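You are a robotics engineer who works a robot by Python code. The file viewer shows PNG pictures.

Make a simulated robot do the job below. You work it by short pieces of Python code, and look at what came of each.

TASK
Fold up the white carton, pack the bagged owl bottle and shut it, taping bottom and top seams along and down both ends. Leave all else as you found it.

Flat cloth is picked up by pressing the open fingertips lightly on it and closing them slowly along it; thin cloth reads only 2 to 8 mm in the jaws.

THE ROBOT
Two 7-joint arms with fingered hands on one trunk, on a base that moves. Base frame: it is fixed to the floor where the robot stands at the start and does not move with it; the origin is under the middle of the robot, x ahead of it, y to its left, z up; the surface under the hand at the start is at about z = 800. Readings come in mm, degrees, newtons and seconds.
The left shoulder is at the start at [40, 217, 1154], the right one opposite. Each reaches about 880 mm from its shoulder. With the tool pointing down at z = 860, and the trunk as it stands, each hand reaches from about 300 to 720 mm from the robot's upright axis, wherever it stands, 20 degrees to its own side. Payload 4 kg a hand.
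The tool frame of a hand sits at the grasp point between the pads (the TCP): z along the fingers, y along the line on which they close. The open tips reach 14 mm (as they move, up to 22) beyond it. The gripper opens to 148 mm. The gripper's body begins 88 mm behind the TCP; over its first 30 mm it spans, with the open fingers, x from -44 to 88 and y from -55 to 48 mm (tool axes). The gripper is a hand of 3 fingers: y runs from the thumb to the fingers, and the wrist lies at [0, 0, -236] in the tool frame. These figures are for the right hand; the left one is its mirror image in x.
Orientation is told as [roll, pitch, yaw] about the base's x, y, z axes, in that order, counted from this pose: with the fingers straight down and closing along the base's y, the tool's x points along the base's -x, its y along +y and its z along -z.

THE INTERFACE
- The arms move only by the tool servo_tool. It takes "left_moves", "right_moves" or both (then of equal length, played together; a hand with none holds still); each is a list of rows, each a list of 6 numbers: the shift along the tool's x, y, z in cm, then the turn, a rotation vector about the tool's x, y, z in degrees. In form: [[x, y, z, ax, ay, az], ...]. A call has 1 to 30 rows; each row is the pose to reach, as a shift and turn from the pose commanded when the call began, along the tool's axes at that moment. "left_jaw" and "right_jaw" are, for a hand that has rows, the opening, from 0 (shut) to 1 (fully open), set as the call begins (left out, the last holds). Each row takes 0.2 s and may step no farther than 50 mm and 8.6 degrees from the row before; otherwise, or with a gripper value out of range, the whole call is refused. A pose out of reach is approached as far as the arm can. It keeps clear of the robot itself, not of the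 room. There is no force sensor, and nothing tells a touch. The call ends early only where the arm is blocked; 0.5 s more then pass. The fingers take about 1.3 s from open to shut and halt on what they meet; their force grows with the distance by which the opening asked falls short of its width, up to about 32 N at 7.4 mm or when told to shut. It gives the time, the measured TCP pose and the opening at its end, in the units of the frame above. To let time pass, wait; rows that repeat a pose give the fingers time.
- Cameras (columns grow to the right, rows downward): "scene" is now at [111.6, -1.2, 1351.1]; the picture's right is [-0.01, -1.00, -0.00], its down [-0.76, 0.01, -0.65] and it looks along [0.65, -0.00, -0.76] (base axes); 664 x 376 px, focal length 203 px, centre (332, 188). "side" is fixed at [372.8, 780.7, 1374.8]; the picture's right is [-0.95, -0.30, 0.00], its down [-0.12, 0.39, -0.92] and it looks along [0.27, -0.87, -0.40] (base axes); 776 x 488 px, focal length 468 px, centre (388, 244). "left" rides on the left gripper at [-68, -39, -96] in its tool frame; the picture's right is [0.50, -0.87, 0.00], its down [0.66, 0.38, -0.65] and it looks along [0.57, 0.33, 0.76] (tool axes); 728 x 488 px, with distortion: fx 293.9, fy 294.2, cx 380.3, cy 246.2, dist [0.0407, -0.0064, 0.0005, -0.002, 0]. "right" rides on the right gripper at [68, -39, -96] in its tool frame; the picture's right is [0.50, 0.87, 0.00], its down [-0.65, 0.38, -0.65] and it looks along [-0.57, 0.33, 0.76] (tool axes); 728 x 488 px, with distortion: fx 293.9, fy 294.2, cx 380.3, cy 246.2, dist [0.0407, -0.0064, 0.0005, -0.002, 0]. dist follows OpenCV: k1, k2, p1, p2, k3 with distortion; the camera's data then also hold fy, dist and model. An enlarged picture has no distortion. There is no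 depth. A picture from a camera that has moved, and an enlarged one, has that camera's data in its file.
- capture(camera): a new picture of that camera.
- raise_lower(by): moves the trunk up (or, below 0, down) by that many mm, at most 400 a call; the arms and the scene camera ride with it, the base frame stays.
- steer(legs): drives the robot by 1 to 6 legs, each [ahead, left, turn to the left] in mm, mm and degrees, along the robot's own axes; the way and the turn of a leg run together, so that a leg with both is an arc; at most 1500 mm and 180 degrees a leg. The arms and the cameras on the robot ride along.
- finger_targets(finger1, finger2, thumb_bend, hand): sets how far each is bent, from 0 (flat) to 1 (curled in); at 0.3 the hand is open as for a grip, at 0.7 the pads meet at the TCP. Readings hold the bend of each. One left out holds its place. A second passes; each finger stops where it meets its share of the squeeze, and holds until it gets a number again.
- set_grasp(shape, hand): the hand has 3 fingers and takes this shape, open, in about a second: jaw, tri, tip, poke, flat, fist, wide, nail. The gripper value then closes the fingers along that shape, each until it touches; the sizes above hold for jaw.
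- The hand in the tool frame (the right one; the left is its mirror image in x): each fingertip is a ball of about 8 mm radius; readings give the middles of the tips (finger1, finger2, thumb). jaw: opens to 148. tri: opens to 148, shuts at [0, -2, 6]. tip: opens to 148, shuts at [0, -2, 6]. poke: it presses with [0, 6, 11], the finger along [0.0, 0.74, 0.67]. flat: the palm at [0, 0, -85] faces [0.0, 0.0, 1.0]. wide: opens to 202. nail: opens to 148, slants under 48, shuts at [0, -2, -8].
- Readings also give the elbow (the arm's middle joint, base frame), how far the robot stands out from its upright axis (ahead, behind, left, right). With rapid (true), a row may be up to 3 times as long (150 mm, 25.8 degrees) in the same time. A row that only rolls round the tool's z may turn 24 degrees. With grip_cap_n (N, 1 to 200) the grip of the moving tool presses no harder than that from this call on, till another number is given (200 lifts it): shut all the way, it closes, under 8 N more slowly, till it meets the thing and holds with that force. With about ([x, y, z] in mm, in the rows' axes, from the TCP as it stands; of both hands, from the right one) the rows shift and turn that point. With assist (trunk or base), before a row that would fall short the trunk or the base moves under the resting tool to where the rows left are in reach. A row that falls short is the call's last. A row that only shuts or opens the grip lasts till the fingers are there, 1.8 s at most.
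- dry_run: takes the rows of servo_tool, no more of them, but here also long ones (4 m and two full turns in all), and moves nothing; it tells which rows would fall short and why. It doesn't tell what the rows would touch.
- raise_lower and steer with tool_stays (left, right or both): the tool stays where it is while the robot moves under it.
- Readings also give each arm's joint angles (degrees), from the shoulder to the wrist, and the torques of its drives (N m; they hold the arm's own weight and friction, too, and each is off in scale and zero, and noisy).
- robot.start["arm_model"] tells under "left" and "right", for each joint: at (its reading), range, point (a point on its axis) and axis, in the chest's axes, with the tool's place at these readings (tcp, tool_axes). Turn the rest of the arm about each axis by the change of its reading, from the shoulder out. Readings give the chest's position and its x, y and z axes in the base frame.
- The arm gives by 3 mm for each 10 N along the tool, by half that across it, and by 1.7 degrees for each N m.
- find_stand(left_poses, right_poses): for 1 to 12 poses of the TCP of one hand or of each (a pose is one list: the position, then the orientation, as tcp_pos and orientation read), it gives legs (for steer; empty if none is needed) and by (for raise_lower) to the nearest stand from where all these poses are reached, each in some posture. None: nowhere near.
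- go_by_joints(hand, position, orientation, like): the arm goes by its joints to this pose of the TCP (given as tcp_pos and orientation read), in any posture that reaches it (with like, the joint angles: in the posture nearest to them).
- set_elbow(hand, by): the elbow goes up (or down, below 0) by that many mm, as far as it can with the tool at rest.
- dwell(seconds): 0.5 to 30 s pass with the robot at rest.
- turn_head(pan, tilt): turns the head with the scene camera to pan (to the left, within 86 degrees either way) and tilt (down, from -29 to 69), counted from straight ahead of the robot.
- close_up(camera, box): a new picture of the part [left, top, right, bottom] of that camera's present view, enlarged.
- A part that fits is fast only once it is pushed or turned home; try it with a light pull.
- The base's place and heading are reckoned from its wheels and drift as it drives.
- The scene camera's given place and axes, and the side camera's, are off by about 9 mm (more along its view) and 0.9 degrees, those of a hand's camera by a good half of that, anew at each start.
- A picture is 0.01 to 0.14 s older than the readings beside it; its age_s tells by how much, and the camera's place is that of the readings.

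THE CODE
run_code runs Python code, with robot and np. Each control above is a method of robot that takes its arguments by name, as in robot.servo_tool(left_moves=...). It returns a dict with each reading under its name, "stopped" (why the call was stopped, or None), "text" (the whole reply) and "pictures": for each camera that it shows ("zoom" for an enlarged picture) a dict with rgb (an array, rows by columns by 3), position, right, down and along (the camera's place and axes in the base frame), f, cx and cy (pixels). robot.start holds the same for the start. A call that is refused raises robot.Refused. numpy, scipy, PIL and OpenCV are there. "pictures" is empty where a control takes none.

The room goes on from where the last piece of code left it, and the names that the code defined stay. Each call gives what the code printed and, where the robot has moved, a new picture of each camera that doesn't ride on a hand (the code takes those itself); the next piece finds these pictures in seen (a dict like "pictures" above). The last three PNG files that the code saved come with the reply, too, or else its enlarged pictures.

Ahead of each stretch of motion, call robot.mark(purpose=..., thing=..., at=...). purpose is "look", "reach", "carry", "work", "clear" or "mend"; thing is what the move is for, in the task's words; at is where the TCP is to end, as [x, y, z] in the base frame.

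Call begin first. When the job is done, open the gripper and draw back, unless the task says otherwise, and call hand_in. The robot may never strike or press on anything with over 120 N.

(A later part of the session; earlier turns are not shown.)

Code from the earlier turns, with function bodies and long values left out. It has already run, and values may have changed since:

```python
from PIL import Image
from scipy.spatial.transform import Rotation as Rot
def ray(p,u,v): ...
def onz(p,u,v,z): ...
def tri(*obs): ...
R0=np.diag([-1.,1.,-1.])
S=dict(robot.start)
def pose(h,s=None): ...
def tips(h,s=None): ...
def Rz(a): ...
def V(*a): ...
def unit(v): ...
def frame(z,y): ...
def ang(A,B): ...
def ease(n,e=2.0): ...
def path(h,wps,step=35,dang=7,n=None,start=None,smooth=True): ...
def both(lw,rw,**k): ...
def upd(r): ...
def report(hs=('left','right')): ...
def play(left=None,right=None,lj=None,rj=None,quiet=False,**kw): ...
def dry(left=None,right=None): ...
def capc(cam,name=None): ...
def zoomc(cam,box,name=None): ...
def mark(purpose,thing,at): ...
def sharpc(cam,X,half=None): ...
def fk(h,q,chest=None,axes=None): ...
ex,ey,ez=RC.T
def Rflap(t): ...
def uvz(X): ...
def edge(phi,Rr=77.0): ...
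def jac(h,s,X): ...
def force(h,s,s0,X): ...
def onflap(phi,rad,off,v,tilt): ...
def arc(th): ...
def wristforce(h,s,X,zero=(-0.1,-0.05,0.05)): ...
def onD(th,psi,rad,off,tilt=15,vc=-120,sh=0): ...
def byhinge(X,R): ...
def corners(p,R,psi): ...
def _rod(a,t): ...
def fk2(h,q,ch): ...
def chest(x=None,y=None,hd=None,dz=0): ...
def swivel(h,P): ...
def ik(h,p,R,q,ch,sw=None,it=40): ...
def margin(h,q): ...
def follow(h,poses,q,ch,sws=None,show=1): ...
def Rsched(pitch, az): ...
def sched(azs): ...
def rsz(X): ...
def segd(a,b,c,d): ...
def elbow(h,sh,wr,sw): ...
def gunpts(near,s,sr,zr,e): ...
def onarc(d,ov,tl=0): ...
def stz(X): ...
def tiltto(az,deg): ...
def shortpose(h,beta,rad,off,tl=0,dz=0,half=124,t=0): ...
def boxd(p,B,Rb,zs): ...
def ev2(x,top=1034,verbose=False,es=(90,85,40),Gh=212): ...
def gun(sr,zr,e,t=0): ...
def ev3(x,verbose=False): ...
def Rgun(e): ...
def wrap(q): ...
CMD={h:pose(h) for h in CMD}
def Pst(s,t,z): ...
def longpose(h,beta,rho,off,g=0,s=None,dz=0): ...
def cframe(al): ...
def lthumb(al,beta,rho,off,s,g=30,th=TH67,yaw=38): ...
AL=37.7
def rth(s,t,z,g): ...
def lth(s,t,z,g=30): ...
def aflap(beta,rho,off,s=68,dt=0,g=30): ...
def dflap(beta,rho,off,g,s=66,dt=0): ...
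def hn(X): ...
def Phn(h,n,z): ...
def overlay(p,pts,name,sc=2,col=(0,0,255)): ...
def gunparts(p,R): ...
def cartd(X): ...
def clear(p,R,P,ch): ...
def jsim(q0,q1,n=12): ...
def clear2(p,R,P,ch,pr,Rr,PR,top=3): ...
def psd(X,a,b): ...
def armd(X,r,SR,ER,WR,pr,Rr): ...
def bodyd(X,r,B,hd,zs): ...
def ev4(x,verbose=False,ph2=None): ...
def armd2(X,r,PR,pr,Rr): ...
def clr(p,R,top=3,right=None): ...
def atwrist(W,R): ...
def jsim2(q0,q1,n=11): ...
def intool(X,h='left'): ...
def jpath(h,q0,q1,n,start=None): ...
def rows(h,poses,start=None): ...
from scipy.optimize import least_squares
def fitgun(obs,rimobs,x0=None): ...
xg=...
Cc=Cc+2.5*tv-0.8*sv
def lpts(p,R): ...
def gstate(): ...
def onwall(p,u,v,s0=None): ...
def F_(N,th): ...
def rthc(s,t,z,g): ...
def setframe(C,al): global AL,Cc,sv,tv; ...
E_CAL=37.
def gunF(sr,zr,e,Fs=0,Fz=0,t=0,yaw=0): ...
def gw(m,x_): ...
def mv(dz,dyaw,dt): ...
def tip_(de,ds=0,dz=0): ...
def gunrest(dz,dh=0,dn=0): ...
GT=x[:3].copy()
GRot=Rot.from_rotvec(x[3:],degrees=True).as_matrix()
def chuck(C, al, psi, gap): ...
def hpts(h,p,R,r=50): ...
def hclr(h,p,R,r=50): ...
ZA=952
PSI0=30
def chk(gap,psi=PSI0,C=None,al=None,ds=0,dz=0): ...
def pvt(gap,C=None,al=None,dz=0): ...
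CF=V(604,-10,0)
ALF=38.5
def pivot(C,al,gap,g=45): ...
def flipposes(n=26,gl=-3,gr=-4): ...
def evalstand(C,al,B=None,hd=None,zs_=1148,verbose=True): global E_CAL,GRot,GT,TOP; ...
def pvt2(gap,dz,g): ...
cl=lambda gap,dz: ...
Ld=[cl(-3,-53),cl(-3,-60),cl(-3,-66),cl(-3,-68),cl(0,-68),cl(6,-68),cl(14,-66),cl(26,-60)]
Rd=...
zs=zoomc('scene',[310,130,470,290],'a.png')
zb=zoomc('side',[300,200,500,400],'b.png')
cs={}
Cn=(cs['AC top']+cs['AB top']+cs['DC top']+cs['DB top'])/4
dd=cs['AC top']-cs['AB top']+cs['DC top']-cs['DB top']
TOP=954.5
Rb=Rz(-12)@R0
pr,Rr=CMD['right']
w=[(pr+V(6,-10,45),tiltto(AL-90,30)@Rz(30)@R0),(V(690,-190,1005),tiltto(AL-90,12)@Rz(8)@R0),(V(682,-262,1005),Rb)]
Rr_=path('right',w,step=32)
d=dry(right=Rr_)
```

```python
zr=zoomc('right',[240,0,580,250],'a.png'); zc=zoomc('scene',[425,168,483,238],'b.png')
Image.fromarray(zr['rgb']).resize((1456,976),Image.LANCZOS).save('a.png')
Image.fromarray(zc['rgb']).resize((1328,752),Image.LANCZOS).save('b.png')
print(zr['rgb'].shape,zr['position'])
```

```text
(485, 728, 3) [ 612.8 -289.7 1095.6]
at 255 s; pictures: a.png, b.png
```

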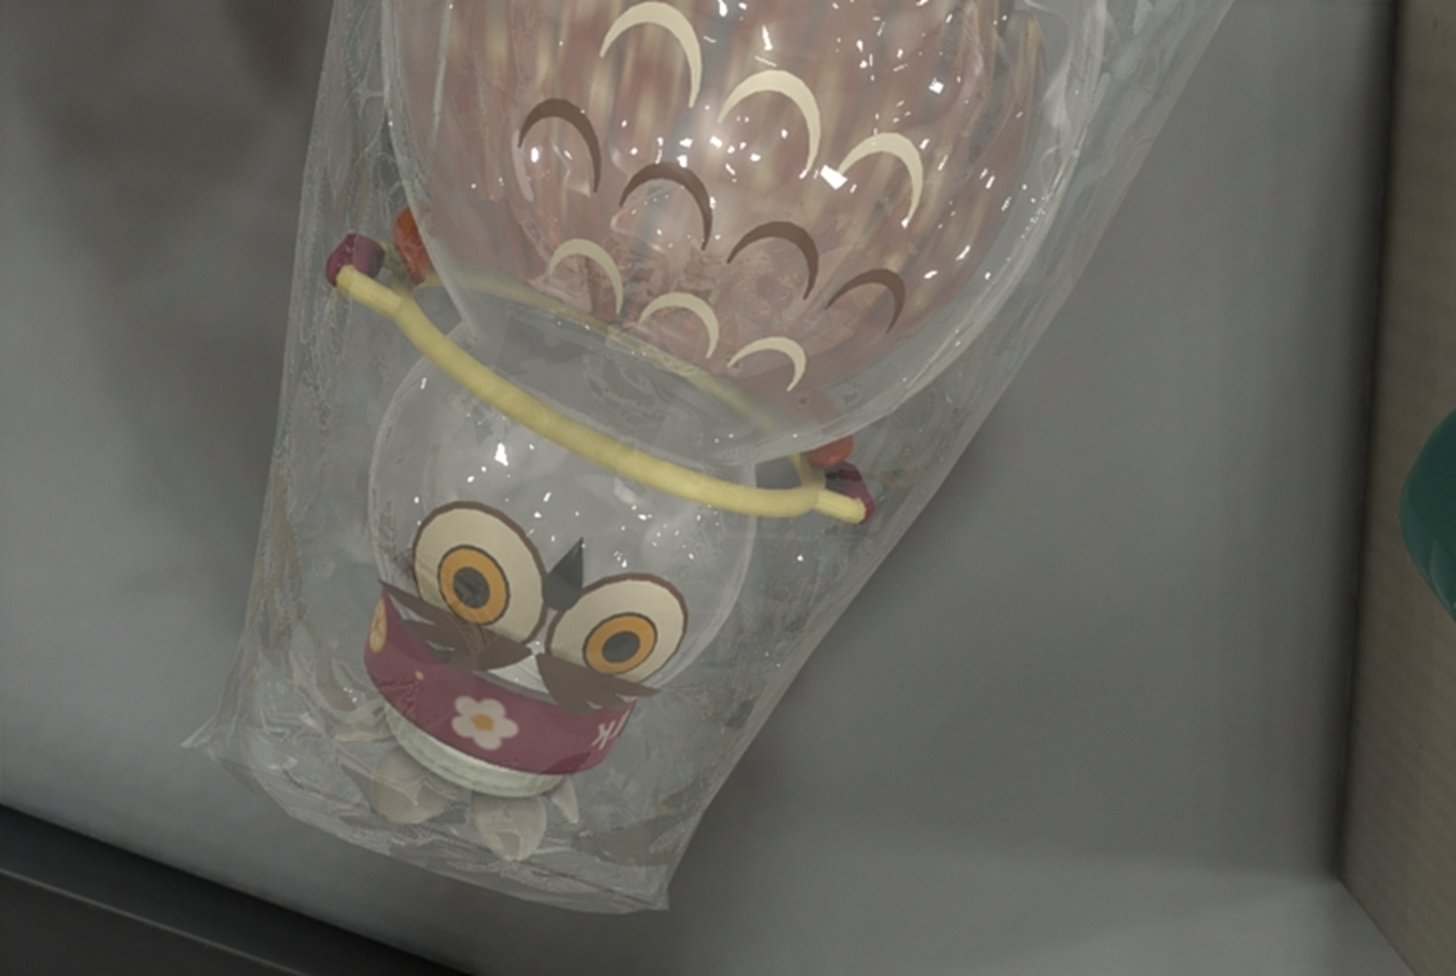

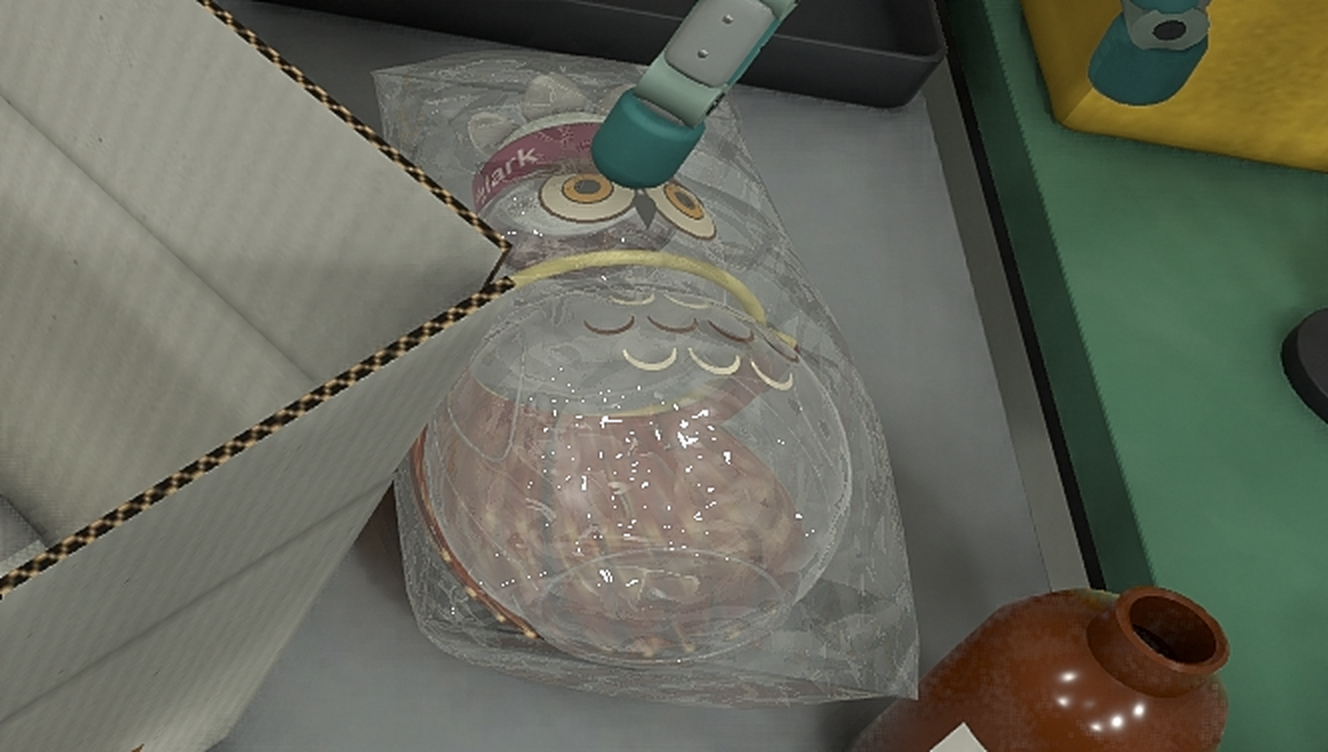

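```python
sy=485/976
def T2(a,b): return tri((zc,a[0]/2-.25,a[1]/2-.25),(zr,b[0]/2-.25,b[1]*sy-.25))
for nm,a,b in [('eye+',(589,187),(621,647)),('eye-',(684,201),(474,586)),('beak',(645,229),(581,538)),('bag corner +',(372,72),(667,908)),('yellow -',(795,343),(340,280)),('f1',(652,369),(883,135)),('f2',(716,372),(770,72)),('f3',(776,386),(652,3)),('ear',(548,74),(517,860))]:
    X,e=T2(a,b); print(nm,np.round(X,1),e)
def spherefit(obs,x0):
    def res(x):
        r=[]
        for p,u,v in obs:
            o,d=ray(p,u,v); w=x[:3]-o; r.append(np.linalg.norm(w-(w@d)*d)-x[3])
        return r
    s=least_squares(res,x0); print(np.round(s.x,1),np.round(s.fun,1)); return s.x
A=lambda u,v:(zc,u/2,v/2); B_=lambda u,v:(zr,u/2,v*sy)
body=spherefit([A(850,470),A(825,570),A(760,635),A(660,663),A(540,640),A(440,520),A(430,430),A(810,375),A(640,285),B_(384,60),B_(400,170),B_(450,280),B_(1105,30),B_(1065,190),B_(975,330),B_(860,420)],[626,-261,856,55])
head=spherefit([B_(370,480),B_(385,400),B_(385,580),B_(755,500),B_(740,590),B_(690,670),A(480,215),A(752,245)],[715,-267,860,36])
for z in (855,865):
    print(z,'outline',[np.round(onz(*B_(u,v),z))[:2].tolist() for u,v in [(333,10),(300,250),(272,490),(240,650),(183,745),(667,908),(710,805),(830,625),(990,415),(1130,170),(1230,5)]])
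    print(z,'scene',[np.round(onz(*A(u,v),z))[:2].tolist() for u,v in [(918,697),(900,470),(870,380),(790,250),(735,110),(372,72),(395,480),(410,600),(440,650),(600,690),(780,705)]])
```

```text
eye+ [ 702.7 -257.6  898.6] [0.6, 0.6]
eye- [ 700.  -285.6  898.4] [0.6, 0.6]
beak [ 686.1 -270.2  898.9] [0.4, 0.4]
bag corner + [ 782.9 -218.   863. ] [0.2, 0.2]
yellow - [ 665.9 -319.2  875. ] [1.2, 1.2]
f1 [ 619.6 -249.7  912.5] [0.1, 0.1]
f2 [ 618.3 -266.2  914.8] [0.4, 0.4]
f3 [ 616.5 -282.4  913.3] [0.2, 0.2]
ear [ 760.4 -261.8  890.3] [0.3, 0.3]
[ 620.2 -265.2  861.    56. ] [-0.4 -0.6  0.4  0.8  1.5 -1.8 -1.  -0.6  0.9 -0.5  0.3  0.1 -0.7  0.2
  0.5  1. ]
[ 693.5 -271.7  873.8   37.1] [-1.1  0.4 -1.6 -0.9 -1.  -0.2  2.1  2.2]
855 outline [[634.0, -328.0], [669.0, -328.0], [713.0, -328.0], [750.0, -330.0], [779.0, -340.0], [789.0, -215.0], [756.0, -216.0], [704.0, -208.0], [655.0, -197.0], [613.0, -194.0], [589.0, -192.0]]
855 scene [[555.0, -330.0], [634.0, -351.0], [669.0, -354.0], [721.0, -345.0], [785.0, -345.0], [791.0, -222.0], [614.0, -197.0], [571.0, -194.0], [555.0, -199.0], [547.0, -242.0], [548.0, -291.0]]
865 outline [[633.0, -327.0], [667.0, -327.0], [709.0, -326.0], [744.0, -328.0], [772.0, -338.0], [782.0, -218.0], [750.0, -219.0], [701.0, -211.0], [654.0, -201.0], [613.0, -198.0], [590.0, -196.0]]
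865 scene [[549.0, -323.0], [627.0, -344.0], [661.0, -346.0], [712.0, -337.0], [775.0, -338.0], [780.0, -217.0], [607.0, -193.0], [565.0, -189.0], [549.0, -194.0], [541.0, -236.0], [542.0, -285.0]]
at 255 s; pictures: none, as the robot has not moved
```

```python
r=robot.set_grasp(shape='wide',hand='right'); upd(r)
print([np.round(intool(x,'right'),1) for x in tips('right')],S['right_bend'])
CMD['right']=(CMD['right'][0]+V(-.7,-.8,.5),CMD['right'][1])
Rb=Rz(-6.5)@R0
pB=V(659,-243,884)
Rr_=path('right',[(pB+V(4,-3,65),Rb),(pB,Rb)],step=26); print(len(Rr_))
mark('reach','bagged owl bottle',pB)
Sb=dict(S)
play(right=Rr_,rj=0.92)
print(np.round(tips('right'),1),[np.round(intool(x,'right'),1) for x in tips('right')],force('right',S,Sb,pose('right')[0]))
rr=capc('right','a.png'); zc=zoomc('scene',[415,150,495,245],'b.png')
```

```text
[array([ 94.7,  55.4, -10.8]), array([-95.1,  54.5, -10.9]), array([  -0.5, -108.7,  -13. ])] [0.05, 0.04, 0.0]
7
right tcp [ 659.3 -243.1  885.8] err [ 0.3 -0.1  1.8] rot err [ 0.1  0.1 -0.3] gap 184.5 J [86, 54, -104, 88, -117, 86, 113] elbow [ 438. -397. 1208.]
[[ 579.3 -183.   892.7]
 [ 752.7 -203.2  892.8]
 [ 646.9 -344.8  892.8]] [array([86.6, 50.2, -6.7]), array([-88. ,  50.7,  -7.1]), array([   0.3, -102.4,   -7.2])] (array([0.6, 1.3, 0.3]), [-0.35, 2.29, 0.31, 1.09, 0.06, -0.27, 0.08])
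at 258 s; pictures: scene, side, a.png, b.png
```

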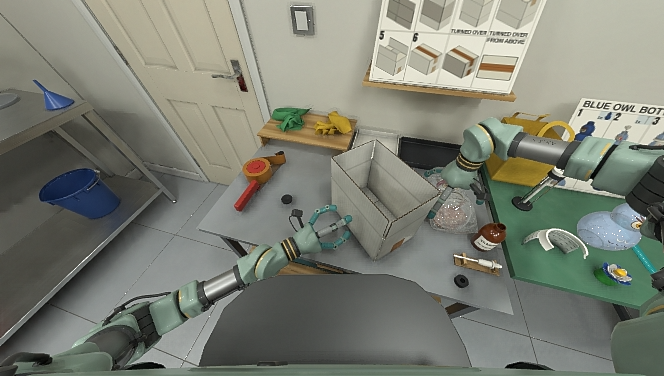

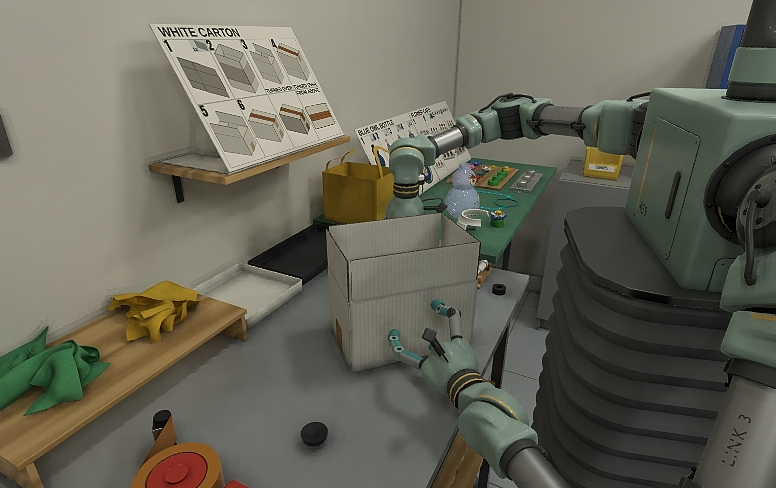

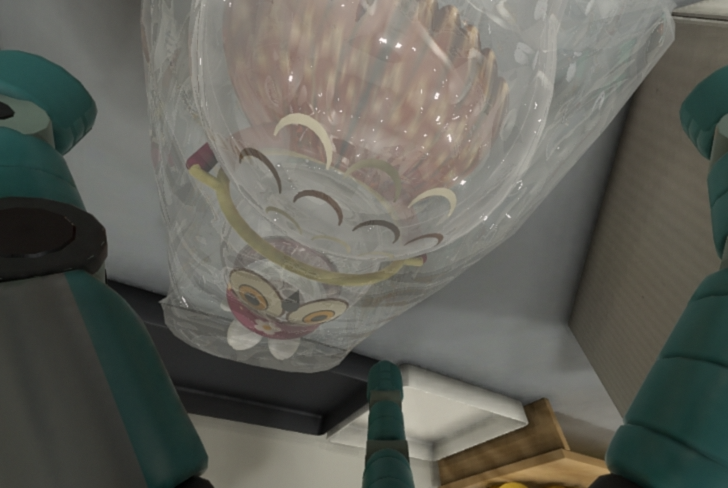

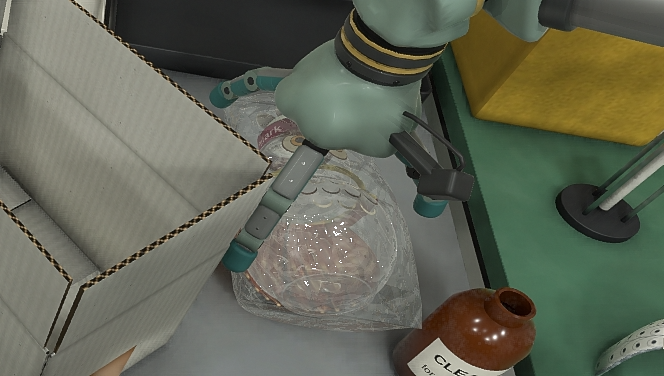

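```python
pB=V(659,-243,879)
play(right=[(pB+V(0,0,1.5),Rb),(pB,Rb)],quiet=True)
play(right=[(pB,Rb)],rj=0.0,grip_cap_n=18)
print(np.round(tips('right'),1),[np.round(intool(x,'right'),1) for x in tips('right')],S['right_bend'])
rr=capc('right','a.png'); zc=zoomc('scene',[415,150,495,245],'b.png')
```

```text
right tcp [ 659.6 -242.2  879.5] err [0.6 0.8 0.5] rot err [ 0.1 -0.  -0.3] gap 149.6 J [85, 53, -103, 88, -117, 86, 114] elbow [ 438. -395. 1202.]
[[ 597.7 -195.4  873.4]
 [ 733.5 -209.8  874.4]
 [ 648.3 -334.7  880.3]] [array([67. , 39.1,  6.2]), array([-69.5,  40.9,   5.2]), array([  0.3, -93.2,  -1. ])] [0.32, 0.31, 0.17]
at 261 s; pictures: scene, side, a.png, b.png
```

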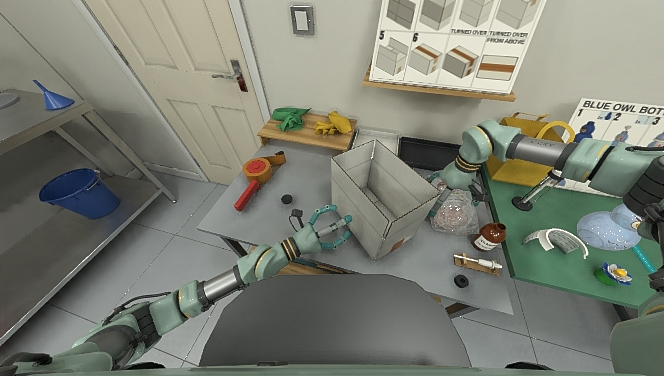

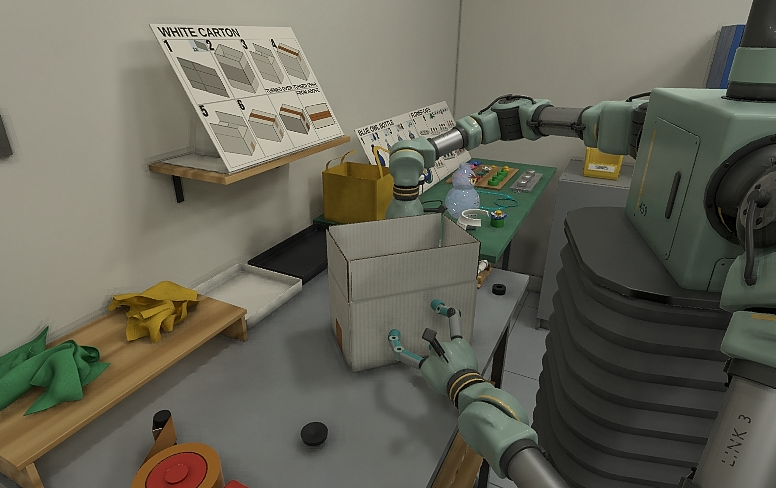

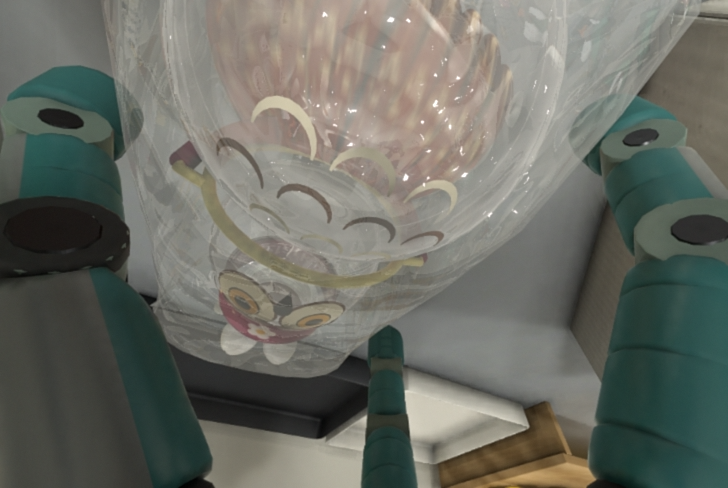

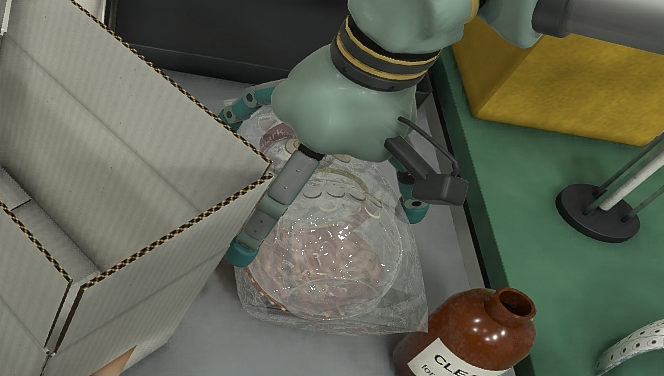

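```python
Rc_=Rz(AL)@R0
def over(s,t,z,dy=0): return (Pst(s,t,z),Rz(AL+dy)@R0)
w=[(pB+V(0,-2,45),Rb),(pB+V(2,-4,160),Rb),(V(645,-195,1128),Rz(5)@R0),(V(610,-70,1142),Rz(28)@R0),over(-2,26,1132)]
Rr_=path('right',w,step=30,dang=6); print(len(Rr_))
d=dry(right=Rr_+[over(-2,26,1000),over(-2,26,884)])
if 'every row is in reach' in d['text']:
    mark('carry','bagged owl bottle',over(-2,26,884)[0])
    play(right=Rr_[:5],quiet=True)
    g=[np.round(intool(x,'right'),1) for x in tips('right')]; print(g)
    r0=capc('right','a.png')
    if S['right_finger_gap']>135:
        play(right=Rr_[5:])
        print([np.round(intool(x,'right'),1) for x in tips('right')])
        rr=capc('right','a.png'); zs=zoomc('scene',[315,95,475,265],'b.png'); zb=zoomc('side',[300,120,520,290],'c.png')
```

```text
19
every row is in reach
right fingertips at the last pose, as now bent (base frame): [[508.0, 0.0, 878.0], [615.0, 84.0, 879.0], [641.0, -64.0, 885.0]]
[array([45.7, 27.3,  6. ]), array([-48.2,  28.3,   5.2]), array([ -0.1, -91.8,  -0.1])]
at 263 s; pictures: scene, side, a.png
```

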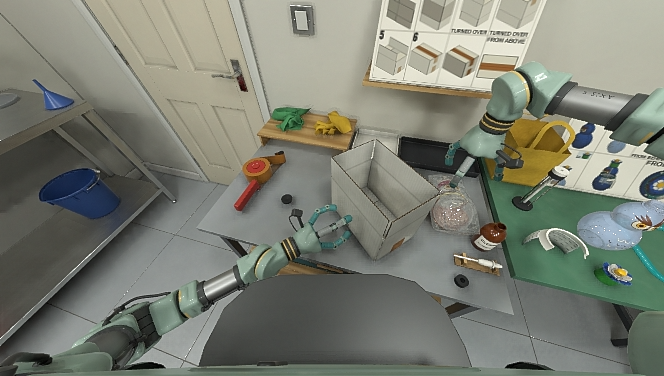

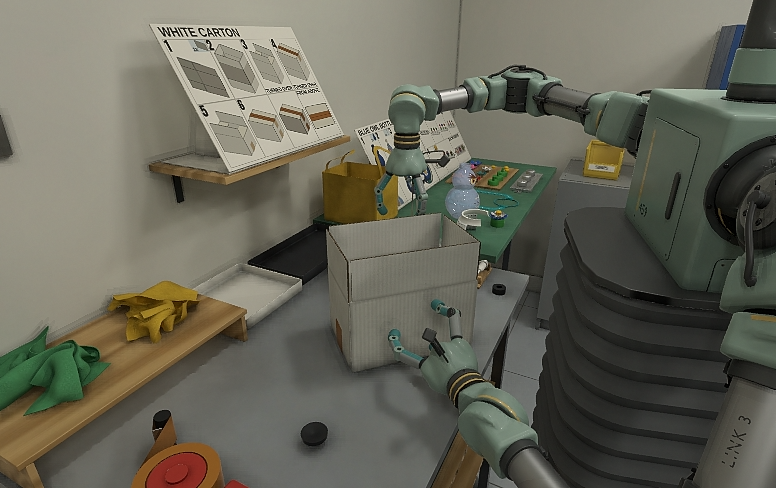

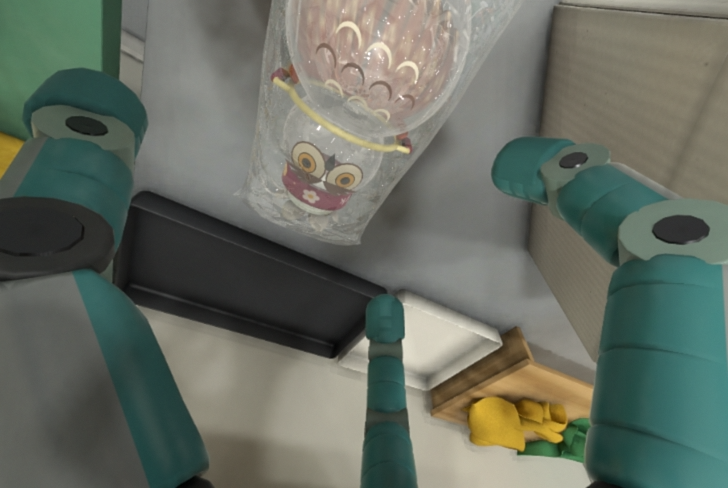

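```python
def toolplane(p,u,v,h='right',x0=10):
    o,d=ray(p,u,v); P,R=pose(h); o=R.T@(o-P); d=R.T@d; return o+d*(x0-o[0])/d[0]
for nm,a,b in [('r92',(87,125),(35,230)),('r82',(134,132),(101,228)),('r50',(237,177),(106,228))]:
    print(nm,np.round(toolplane(r0,*a,x0=9),1),np.round(toolplane(r0,*b,x0=11),1))
print([np.round(intool(x,'right'),1) for x in tips('right')],S['right_bend'],pose('right')[0])
zr=zoomc('right',[200,0,560,260],'a.png'); zc=zoomc('scene',[425,168,483,238],'b.png'); zb=zoomc('side',[365,130,465,230],'c.png')
```

```text
r92 [  9.  -86.2 -18.9] [ 11.  -73.1 -51.2]
r82 [  9.  -79.9 -14.1] [ 11.  -67.3 -46.8]
r50 [  9.  -55.9 -13.7] [ 11.  -66.8 -46.5]
[array([45.7, 27.3,  6. ]), array([-48.2,  28.3,   5.2]), array([ -0.1, -91.8,  -0.1])] [0.45, 0.44, 0.32] [ 660.9 -246.1  998.3]
at 266 s; pictures: a.png, b.png, c.png
```

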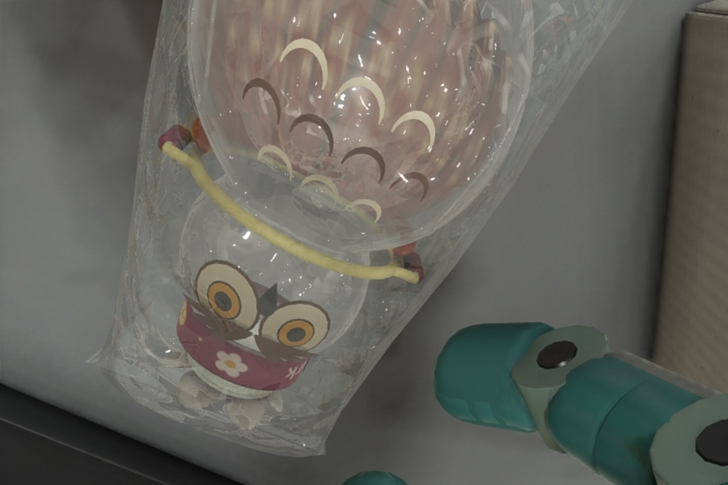

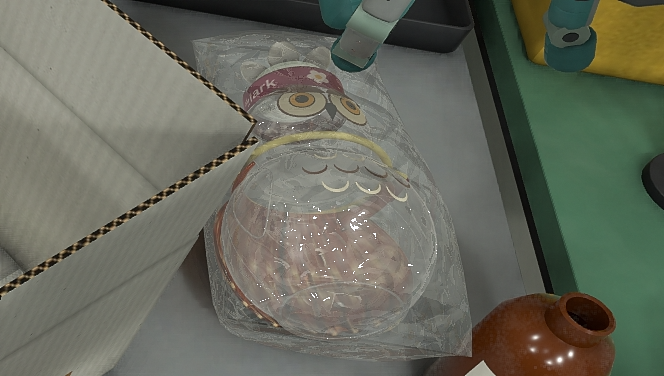

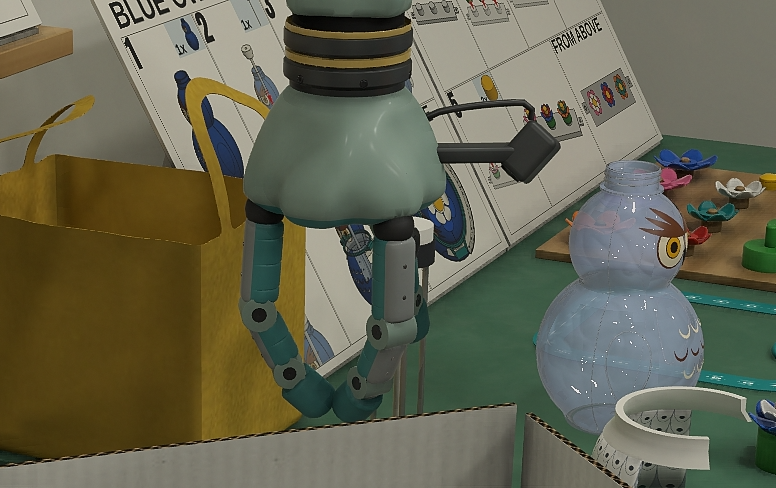

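```python
def T3(a,b): return tri((zc,*a),(zr,*b))
for nm,a,b in [('eye+',(302,99),(293,334)),('eye-',(347,105),(224,301)),('beak',(333,124),(275,284)),('bag corner +',(193,39),(325,454)),('f1',(336,191),(414,112)),('f2',(368,193),(361,77)),('f3',(398,200),(303,39))]:
    X,e=T3(a,b); print(nm,np.round(X,1),e)
A=lambda u,v:(zc,u,v); B_=lambda u,v:(zr,u,v)
body=spherefit([A(437,250),A(420,302),A(385,332),A(345,340),A(275,320),A(228,255),A(227,215),A(415,195),B_(187,40),B_(196,95),B_(222,148),B_(537,40),B_(520,125),B_(480,190),B_(420,238)],[626,-261,856,55])
for z in (862,):
    print(z,'outline',[np.round(onz(*B_(u,v),z))[:2].tolist() for u,v in [(163,5),(145,120),(128,240),(110,325),(84,363),(325,454),(342,410),(400,330),(480,225),(550,110),(626,3)]])
    print(z,'scene',[np.round(onz(*A(u,v),z))[:2].tolist() for u,v in [(471,356),(463,260),(445,195),(405,120),(378,60),(193,39),(204,235),(210,300),(222,345),(235,352),(310,358),(400,360)]])
G_=np.array([[648.3,-334.7,880.3],[597.7,-195.4,873.4],[733.5,-209.8,874.4]])
pts=list(G_); overlay(zr,pts,'a.png'); 
```

```text
eye+ [ 698.5 -262.4  895.8] [0.5, 0.5]
eye- [ 696.5 -289.5  895.3] [0.9, 0.9]
beak [ 680.6 -275.4  896.6] [1.0, 1.0]
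bag corner + [ 776.7 -221.4  863.5] [1.1, 1.1]
f1 [ 614.3 -254.8  911.3] [1.2, 1.2]
f2 [ 612.7 -270.9  913.9] [1.5, 1.5]
f3 [ 611.2 -287.4  912.1] [1.3, 1.3]
[ 613.5 -270.   861.4   55.4] [-0.8 -0.3  1.5  0.9 -0.8 -1.6  0.2 -1.1  0.6  0.5 -0.9 -0.5  0.1  0.3
  2. ]
862 outline [[625.0, -334.0], [659.0, -334.0], [703.0, -333.0], [744.0, -335.0], [769.0, -343.0], [777.0, -221.0], [747.0, -224.0], [696.0, -217.0], [643.0, -208.0], [600.0, -206.0], [567.0, -201.0]]
862 scene [[546.0, -330.0], [611.0, -347.0], [659.0, -352.0], [719.0, -347.0], [773.0, -345.0], [780.0, -222.0], [612.0, -198.0], [566.0, -193.0], [537.0, -194.0], [534.0, -200.0], [535.0, -241.0], [539.0, -290.0]]
at 266 s; pictures: a.png
```

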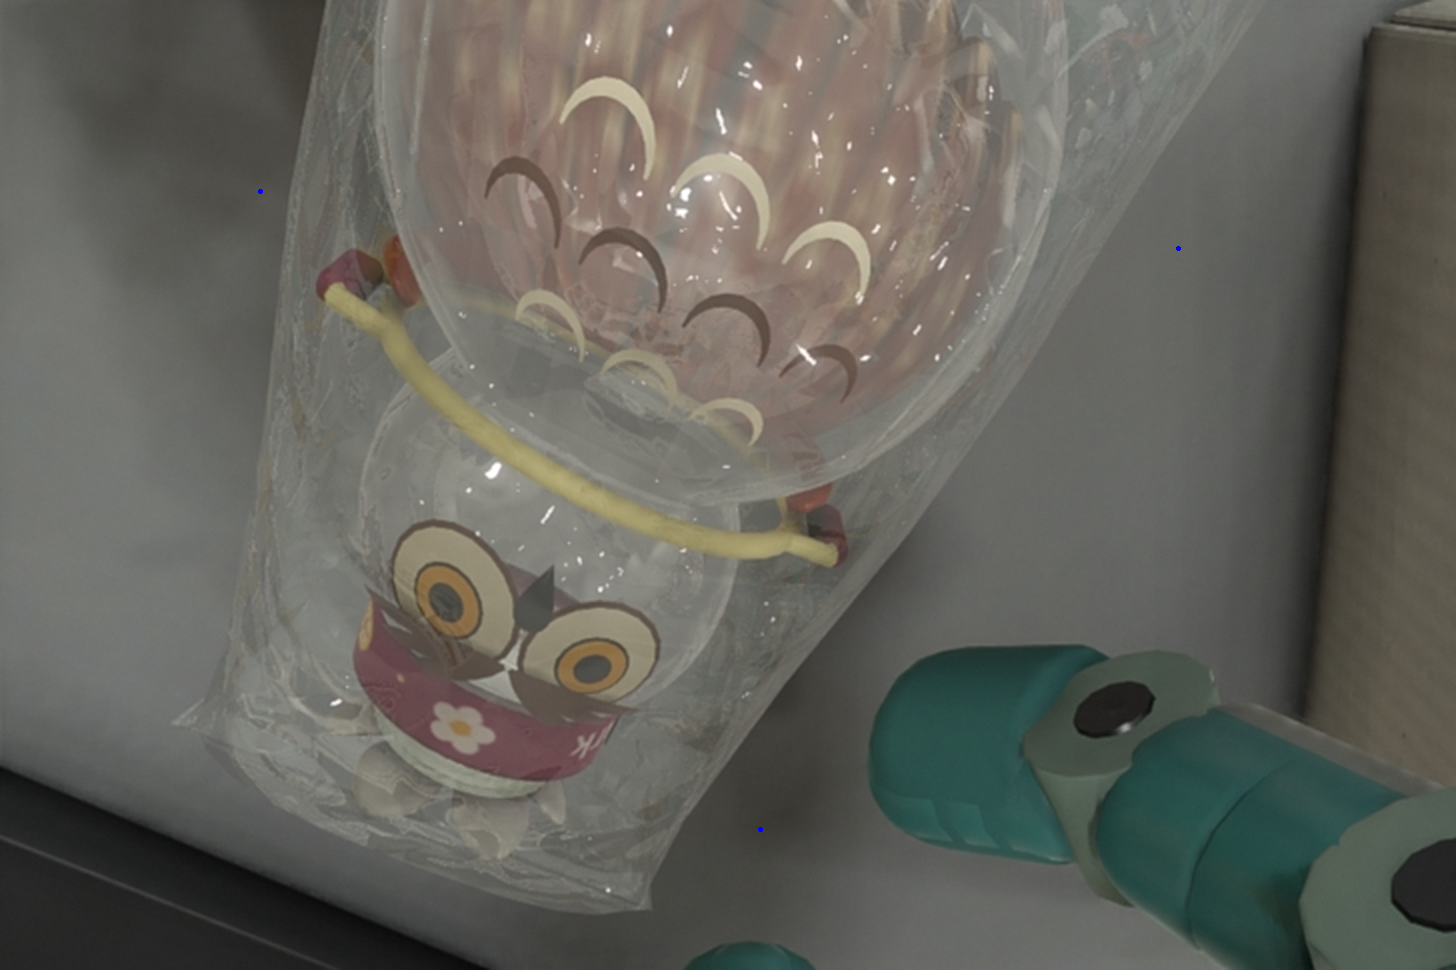

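```python
print('base corner',onz(rr,697,8,862))
r=robot.servo_tool(right_moves=[[0,0,0,0,0,0]],right_jaw=0.95,grip_cap_n=200) if False else None
Rb=Rz(-6.6)@tiltto(-90,7)@R0
print(np.round(Rb[:,2],2),np.round(Rb[:,1],2))
pB=V(672,-252.5,863)
Rr_=path('right',[(pB+V(-6,0,100),Rb),(pB+V(0,-3,55),Rb),(pB,Rb)],n=10); 
mark('mend','bagged owl bottle',pB)
Sb=dict(S)
play(right=Rr_,rj=0.95,grip_cap_n=200)
print(np.round(tips('right'),1),[np.round(intool(x,'right'),1) for x in tips('right')])
rr=capc('right','a.png'); zc=zoomc('scene',[415,150,495,245],'b.png')
```

```text
base corner [ 562.4 -192.9  862. ]
[ 0.   0.1 -1. ] [0.1 1.  0.1]
right tcp [ 672.9 -247.4  870.3] err [0.9 5.1 7.3] rot err [ 0.8 -1.3  0.1] gap 192.9 J [81, 55, -99, 82, -109, 79, 106] elbow [ 430. -406. 1189.]
[[ 587.2 -186.1  884.6]
 [ 768.  -207.2  888.2]
 [ 661.1 -351.3  866.4]] [array([91.8, 52.9, -9. ]), array([-90.3,  52.4,  -8.9]), array([  -0. , -104.1,  -10.5])]
at 269 s; pictures: scene, side, a.png, b.png
```

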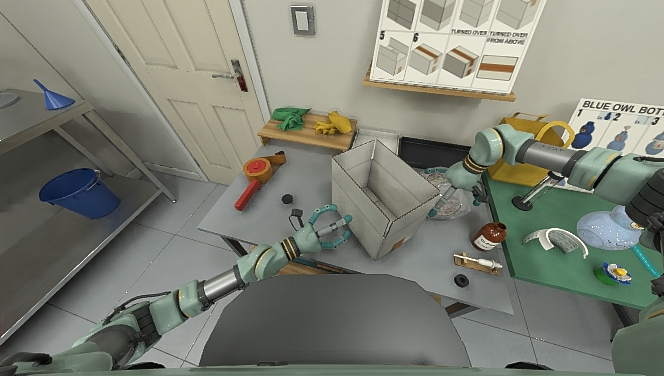

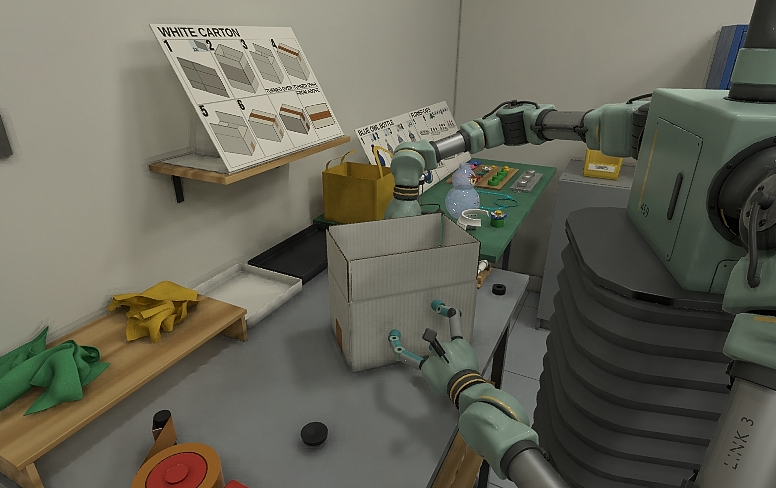

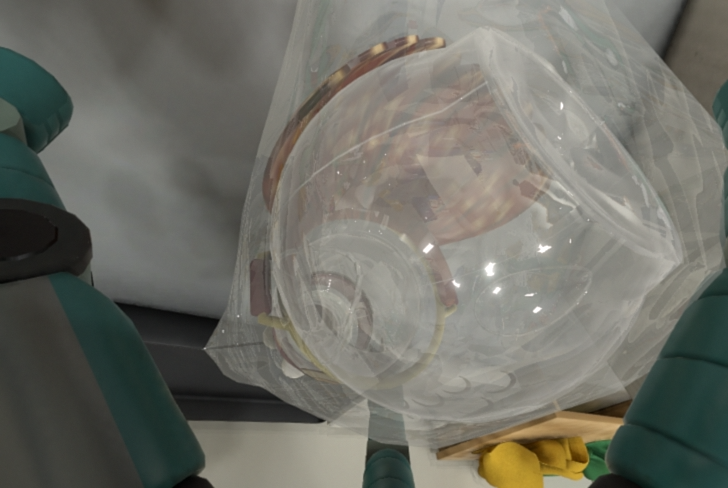

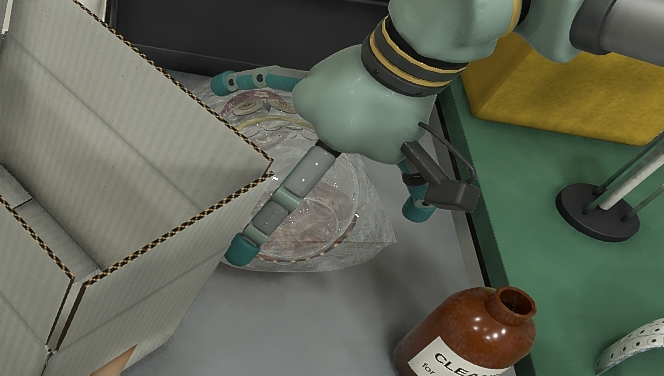

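```python
mark('mend','bagged owl bottle',pB+V(0,0,95))
play(right=path('right',[(pB+V(0,0,30),Rb),(pB+V(0,0,95),Rb)],n=10))
rr=capc('right','a.png'); zc=zoomc('scene',[415,150,495,245],'b.png')
```

```text
right tcp [ 672.3 -252.6  958.1] err [ 0.3 -0.1  0.1] rot err [ 0.1 -0.1  0. ] gap 193.6 J [94, 57, -102, 86, -109, 91, 104] elbow [ 425. -414. 1236.]
at 271 s; pictures: scene, side, a.png, b.png
```

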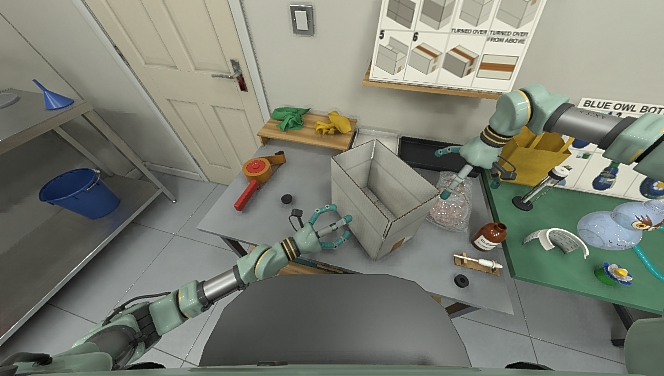

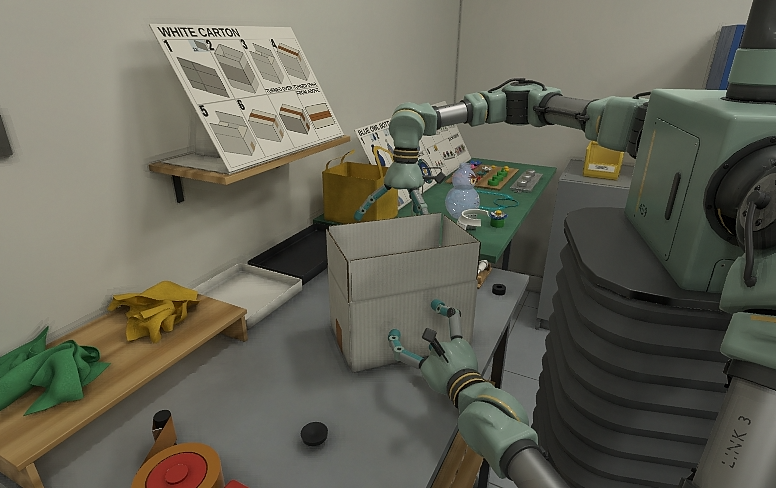

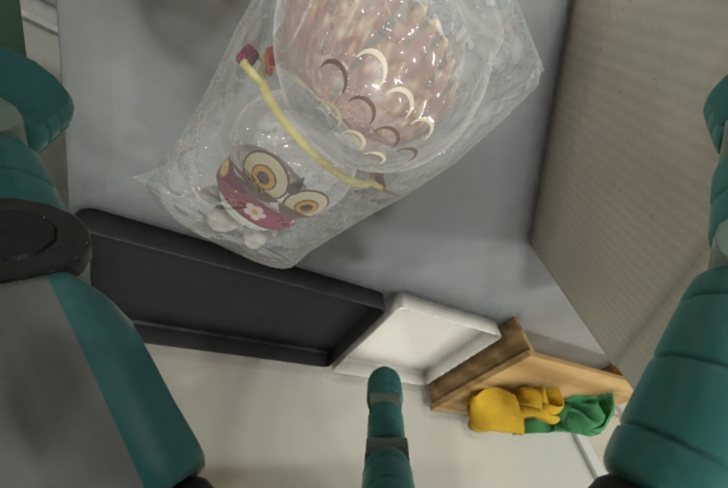

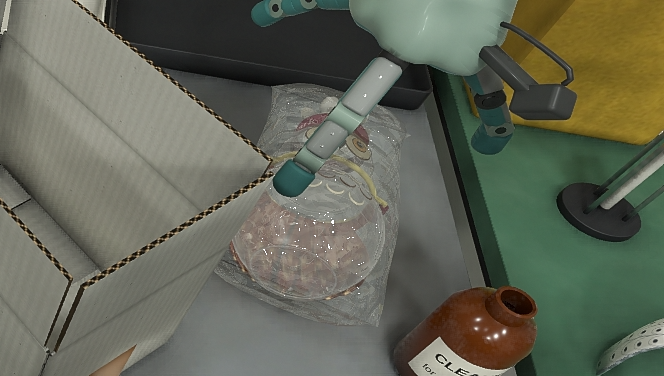

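```python
zr=zoomc('right',[120,0,570,300],'a.png'); zc=zoomc('scene',[420,168,484,238],'b.png')
Image.fromarray(zr['rgb']).resize((zr['rgb'].shape[1]*2,zr['rgb'].shape[0]*2),Image.LANCZOS).save('a.png')
Image.fromarray(zc['rgb']).resize((1328,752),Image.LANCZOS).save('b.png'); print(zr['rgb'].shape)
```

```text
(485, 728, 3)
at 271 s; pictures: a.png, b.png
```

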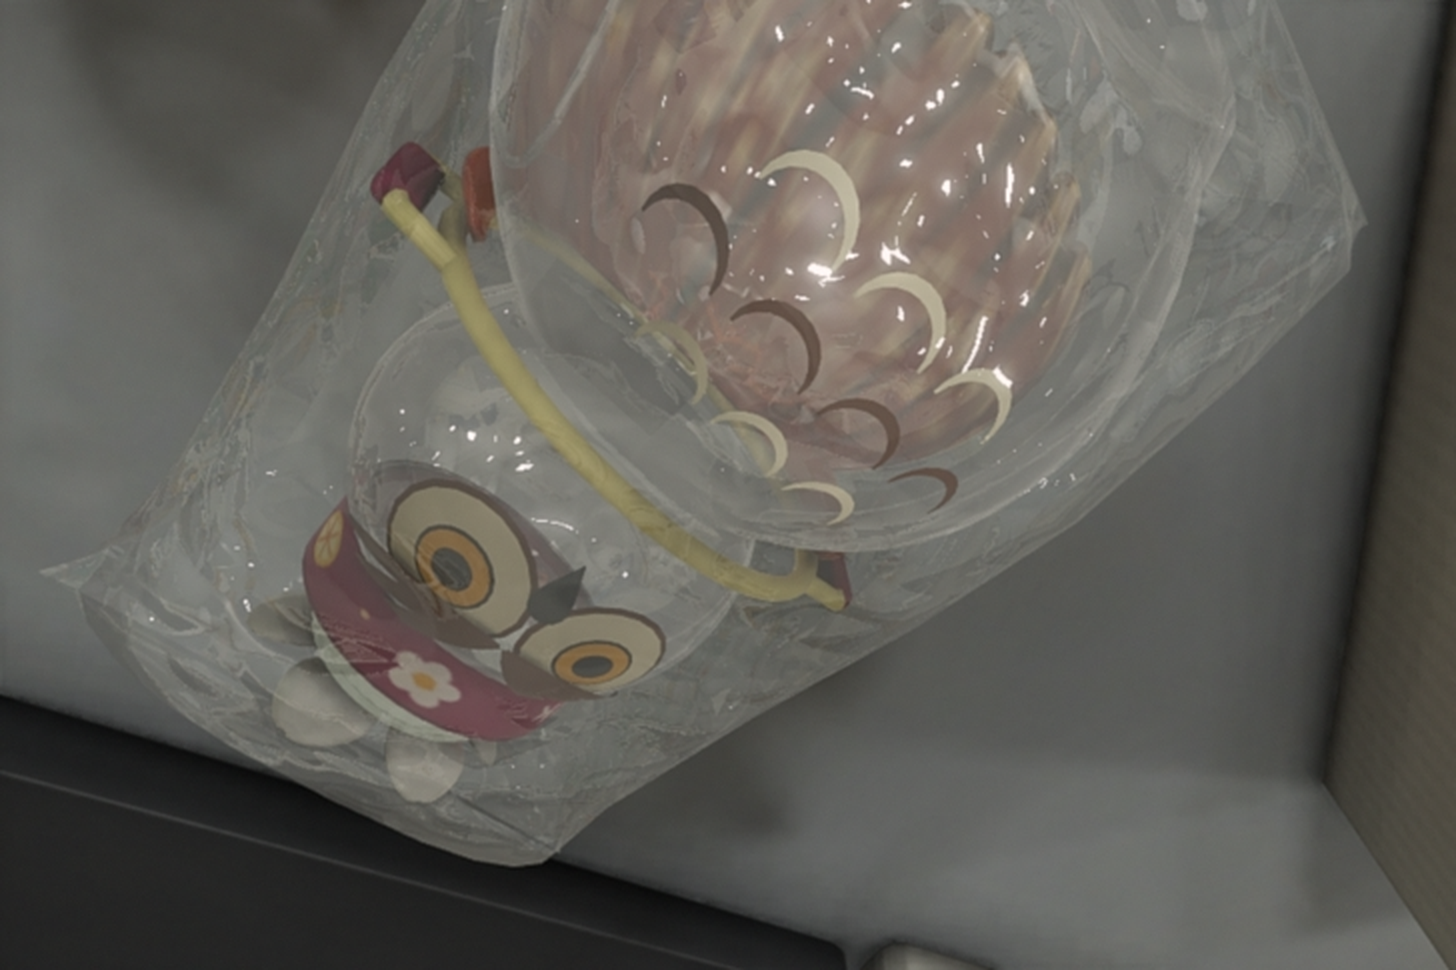

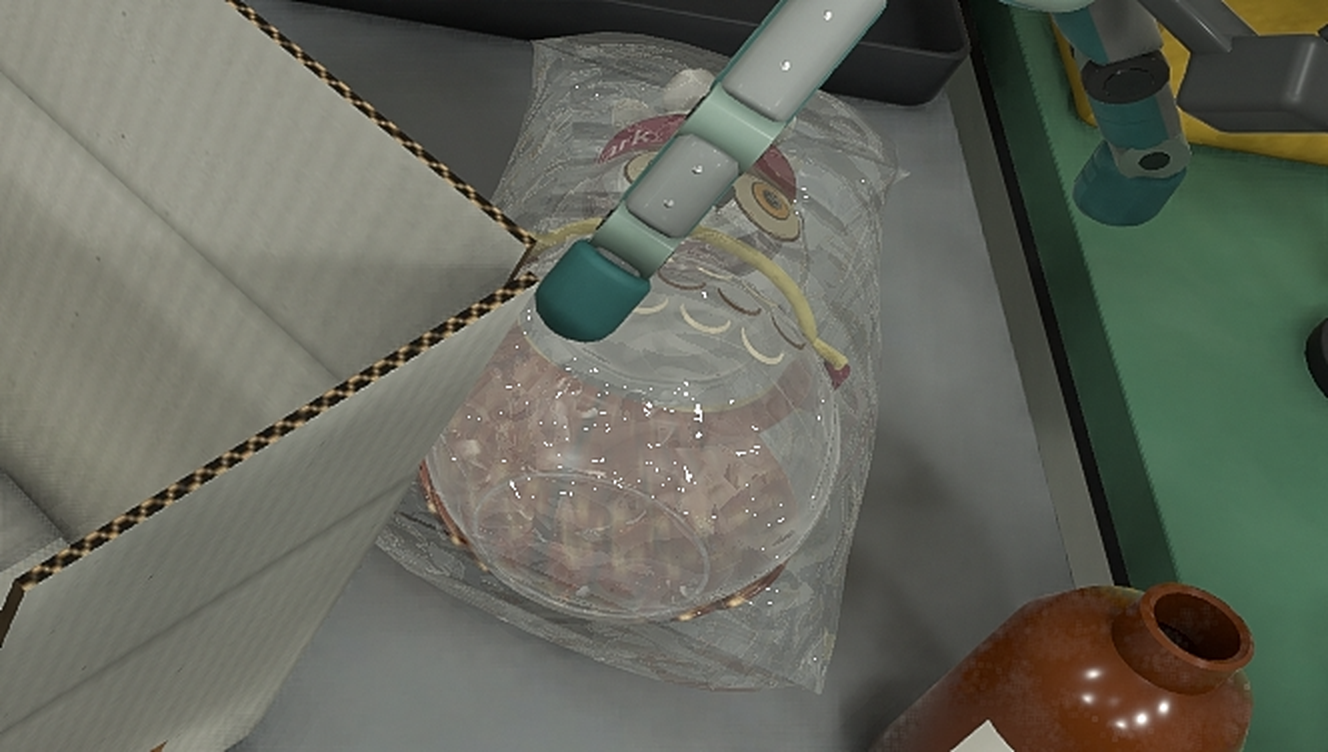

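```python
A=lambda u,v:(zc,u/2-.25,v/2-.25); B_=lambda u,v:(zr,u/2-.25,v/2-.25)
F={}
for nm,a,b in [('eye-',(771,200),(449,568)),('head corner +',(532,41),(545,862)),('head corner -',(910,173),(40,572)),('yellow -',(845,365),(390,203)),('yellow +',(535,238),(842,603)),('f2',(707,333),(900,272)),('f3',(762,361),(812,150)),('base corner +',(370,545),(1367,220))]:
    X,e=tri(A(*a),B_(*b)); F[nm]=X; print(nm,np.round(X,1),e)
body=spherefit([A(838,440),A(815,530),A(740,600),A(650,620),A(520,590),A(450,520),A(427,460),B_(490,110),B_(505,240),B_(550,370),B_(1225,130),B_(1185,280),B_(1110,420),B_(990,520),B_(870,550)],[626,-261,856,55])
print('base corner -',onz(*A(822,692),862),onz(*A(822,692),870),'base + by rc',onz(*B_(1367,220),862),onz(*B_(1367,220),855))
ol=[onz(*B_(u,v),862) for u,v in [(428,5),(340,165),(260,320),(180,460),(115,545),(40,572),(160,695),(330,795),(480,862),(545,862),(610,805),(760,718),(900,635),(1080,525),(1220,395),(1350,265),(1367,220),(1272,5)]]
ax=unit(V(*((F['head corner +']+F['head corner -'])/2-body[:3])[:2],0)); print('axis',np.degrees(np.arctan2(ax[1],ax[0])))
def bf(X,a=None):
    a=ax if a is None else a; d=X-body[:3]; return np.round([d@a,d@V(-a[1],a[0],0),X[2]])
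print([bf(x).tolist()[:2] for x in ol]); print({k:bf(v).tolist() for k,v in F.items()}, bf(onz(*A(822,692),866)))
```

```text
eye- [ 701.9 -305.8  897.6] [0.5, 0.5]
head corner + [ 807.2 -271.1  860.9] [2.0, 2.0]
head corner - [ 749.2 -378.3  866. ] [0.6, 0.6]
yellow - [ 658.2 -325.1  873.7] [1.4, 1.4]
yellow + [ 692.4 -237.4  883.7] [2.0, 2.0]
f2 [ 631.1 -260.5  914.4] [0.0, 0.0]
f3 [ 624.  -274.9  912.1] [0.3, 0.3]
base corner + [ 596.1 -175.   855.9] [8.9, 8.9]
[ 633.6 -259.   861.7   56.6] [-1.3 -0.3  1.1  0.8  1.1 -0.6 -1.7 -0.8 -0.5  1.   0.2 -0.9  0.1  1.1
  0.8]
base corner - [ 547.7 -292.3  862. ] [ 542.9 -287.   870. ] base + by rc [ 603.3 -172.8  862. ] [ 603.3 -168.1  855. ]
axis -24.428231031825366
[[29.0, -58.0], [55.0, -57.0], [85.0, -54.0], [118.0, -53.0], [144.0, -53.0], [159.0, -61.0], [174.0, -32.0], [178.0, 9.0], [176.0, 49.0], [165.0, 61.0], [136.0, 61.0], [90.0, 68.0], [50.0, 74.0], [5.0, 80.0], [-30.0, 76.0], [-58.0, 71.0], [-63.0, 66.0], [-63.0, 26.0]]
{'eye-': [82.0, -14.0, 898.0], 'head corner +': [163.0, 61.0, 861.0], 'head corner -': [155.0, -61.0, 866.0], 'yellow -': [50.0, -50.0, 874.0], 'yellow +': [45.0, 44.0, 884.0], 'f2': [-2.0, -2.0, 914.0], 'f3': [-2.0, -18.0, 912.0], 'base corner +': [-69.0, 61.0, 856.0]} [-68. -64. 866.]
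at 271 s; pictures: none, as the robot has not moved
```

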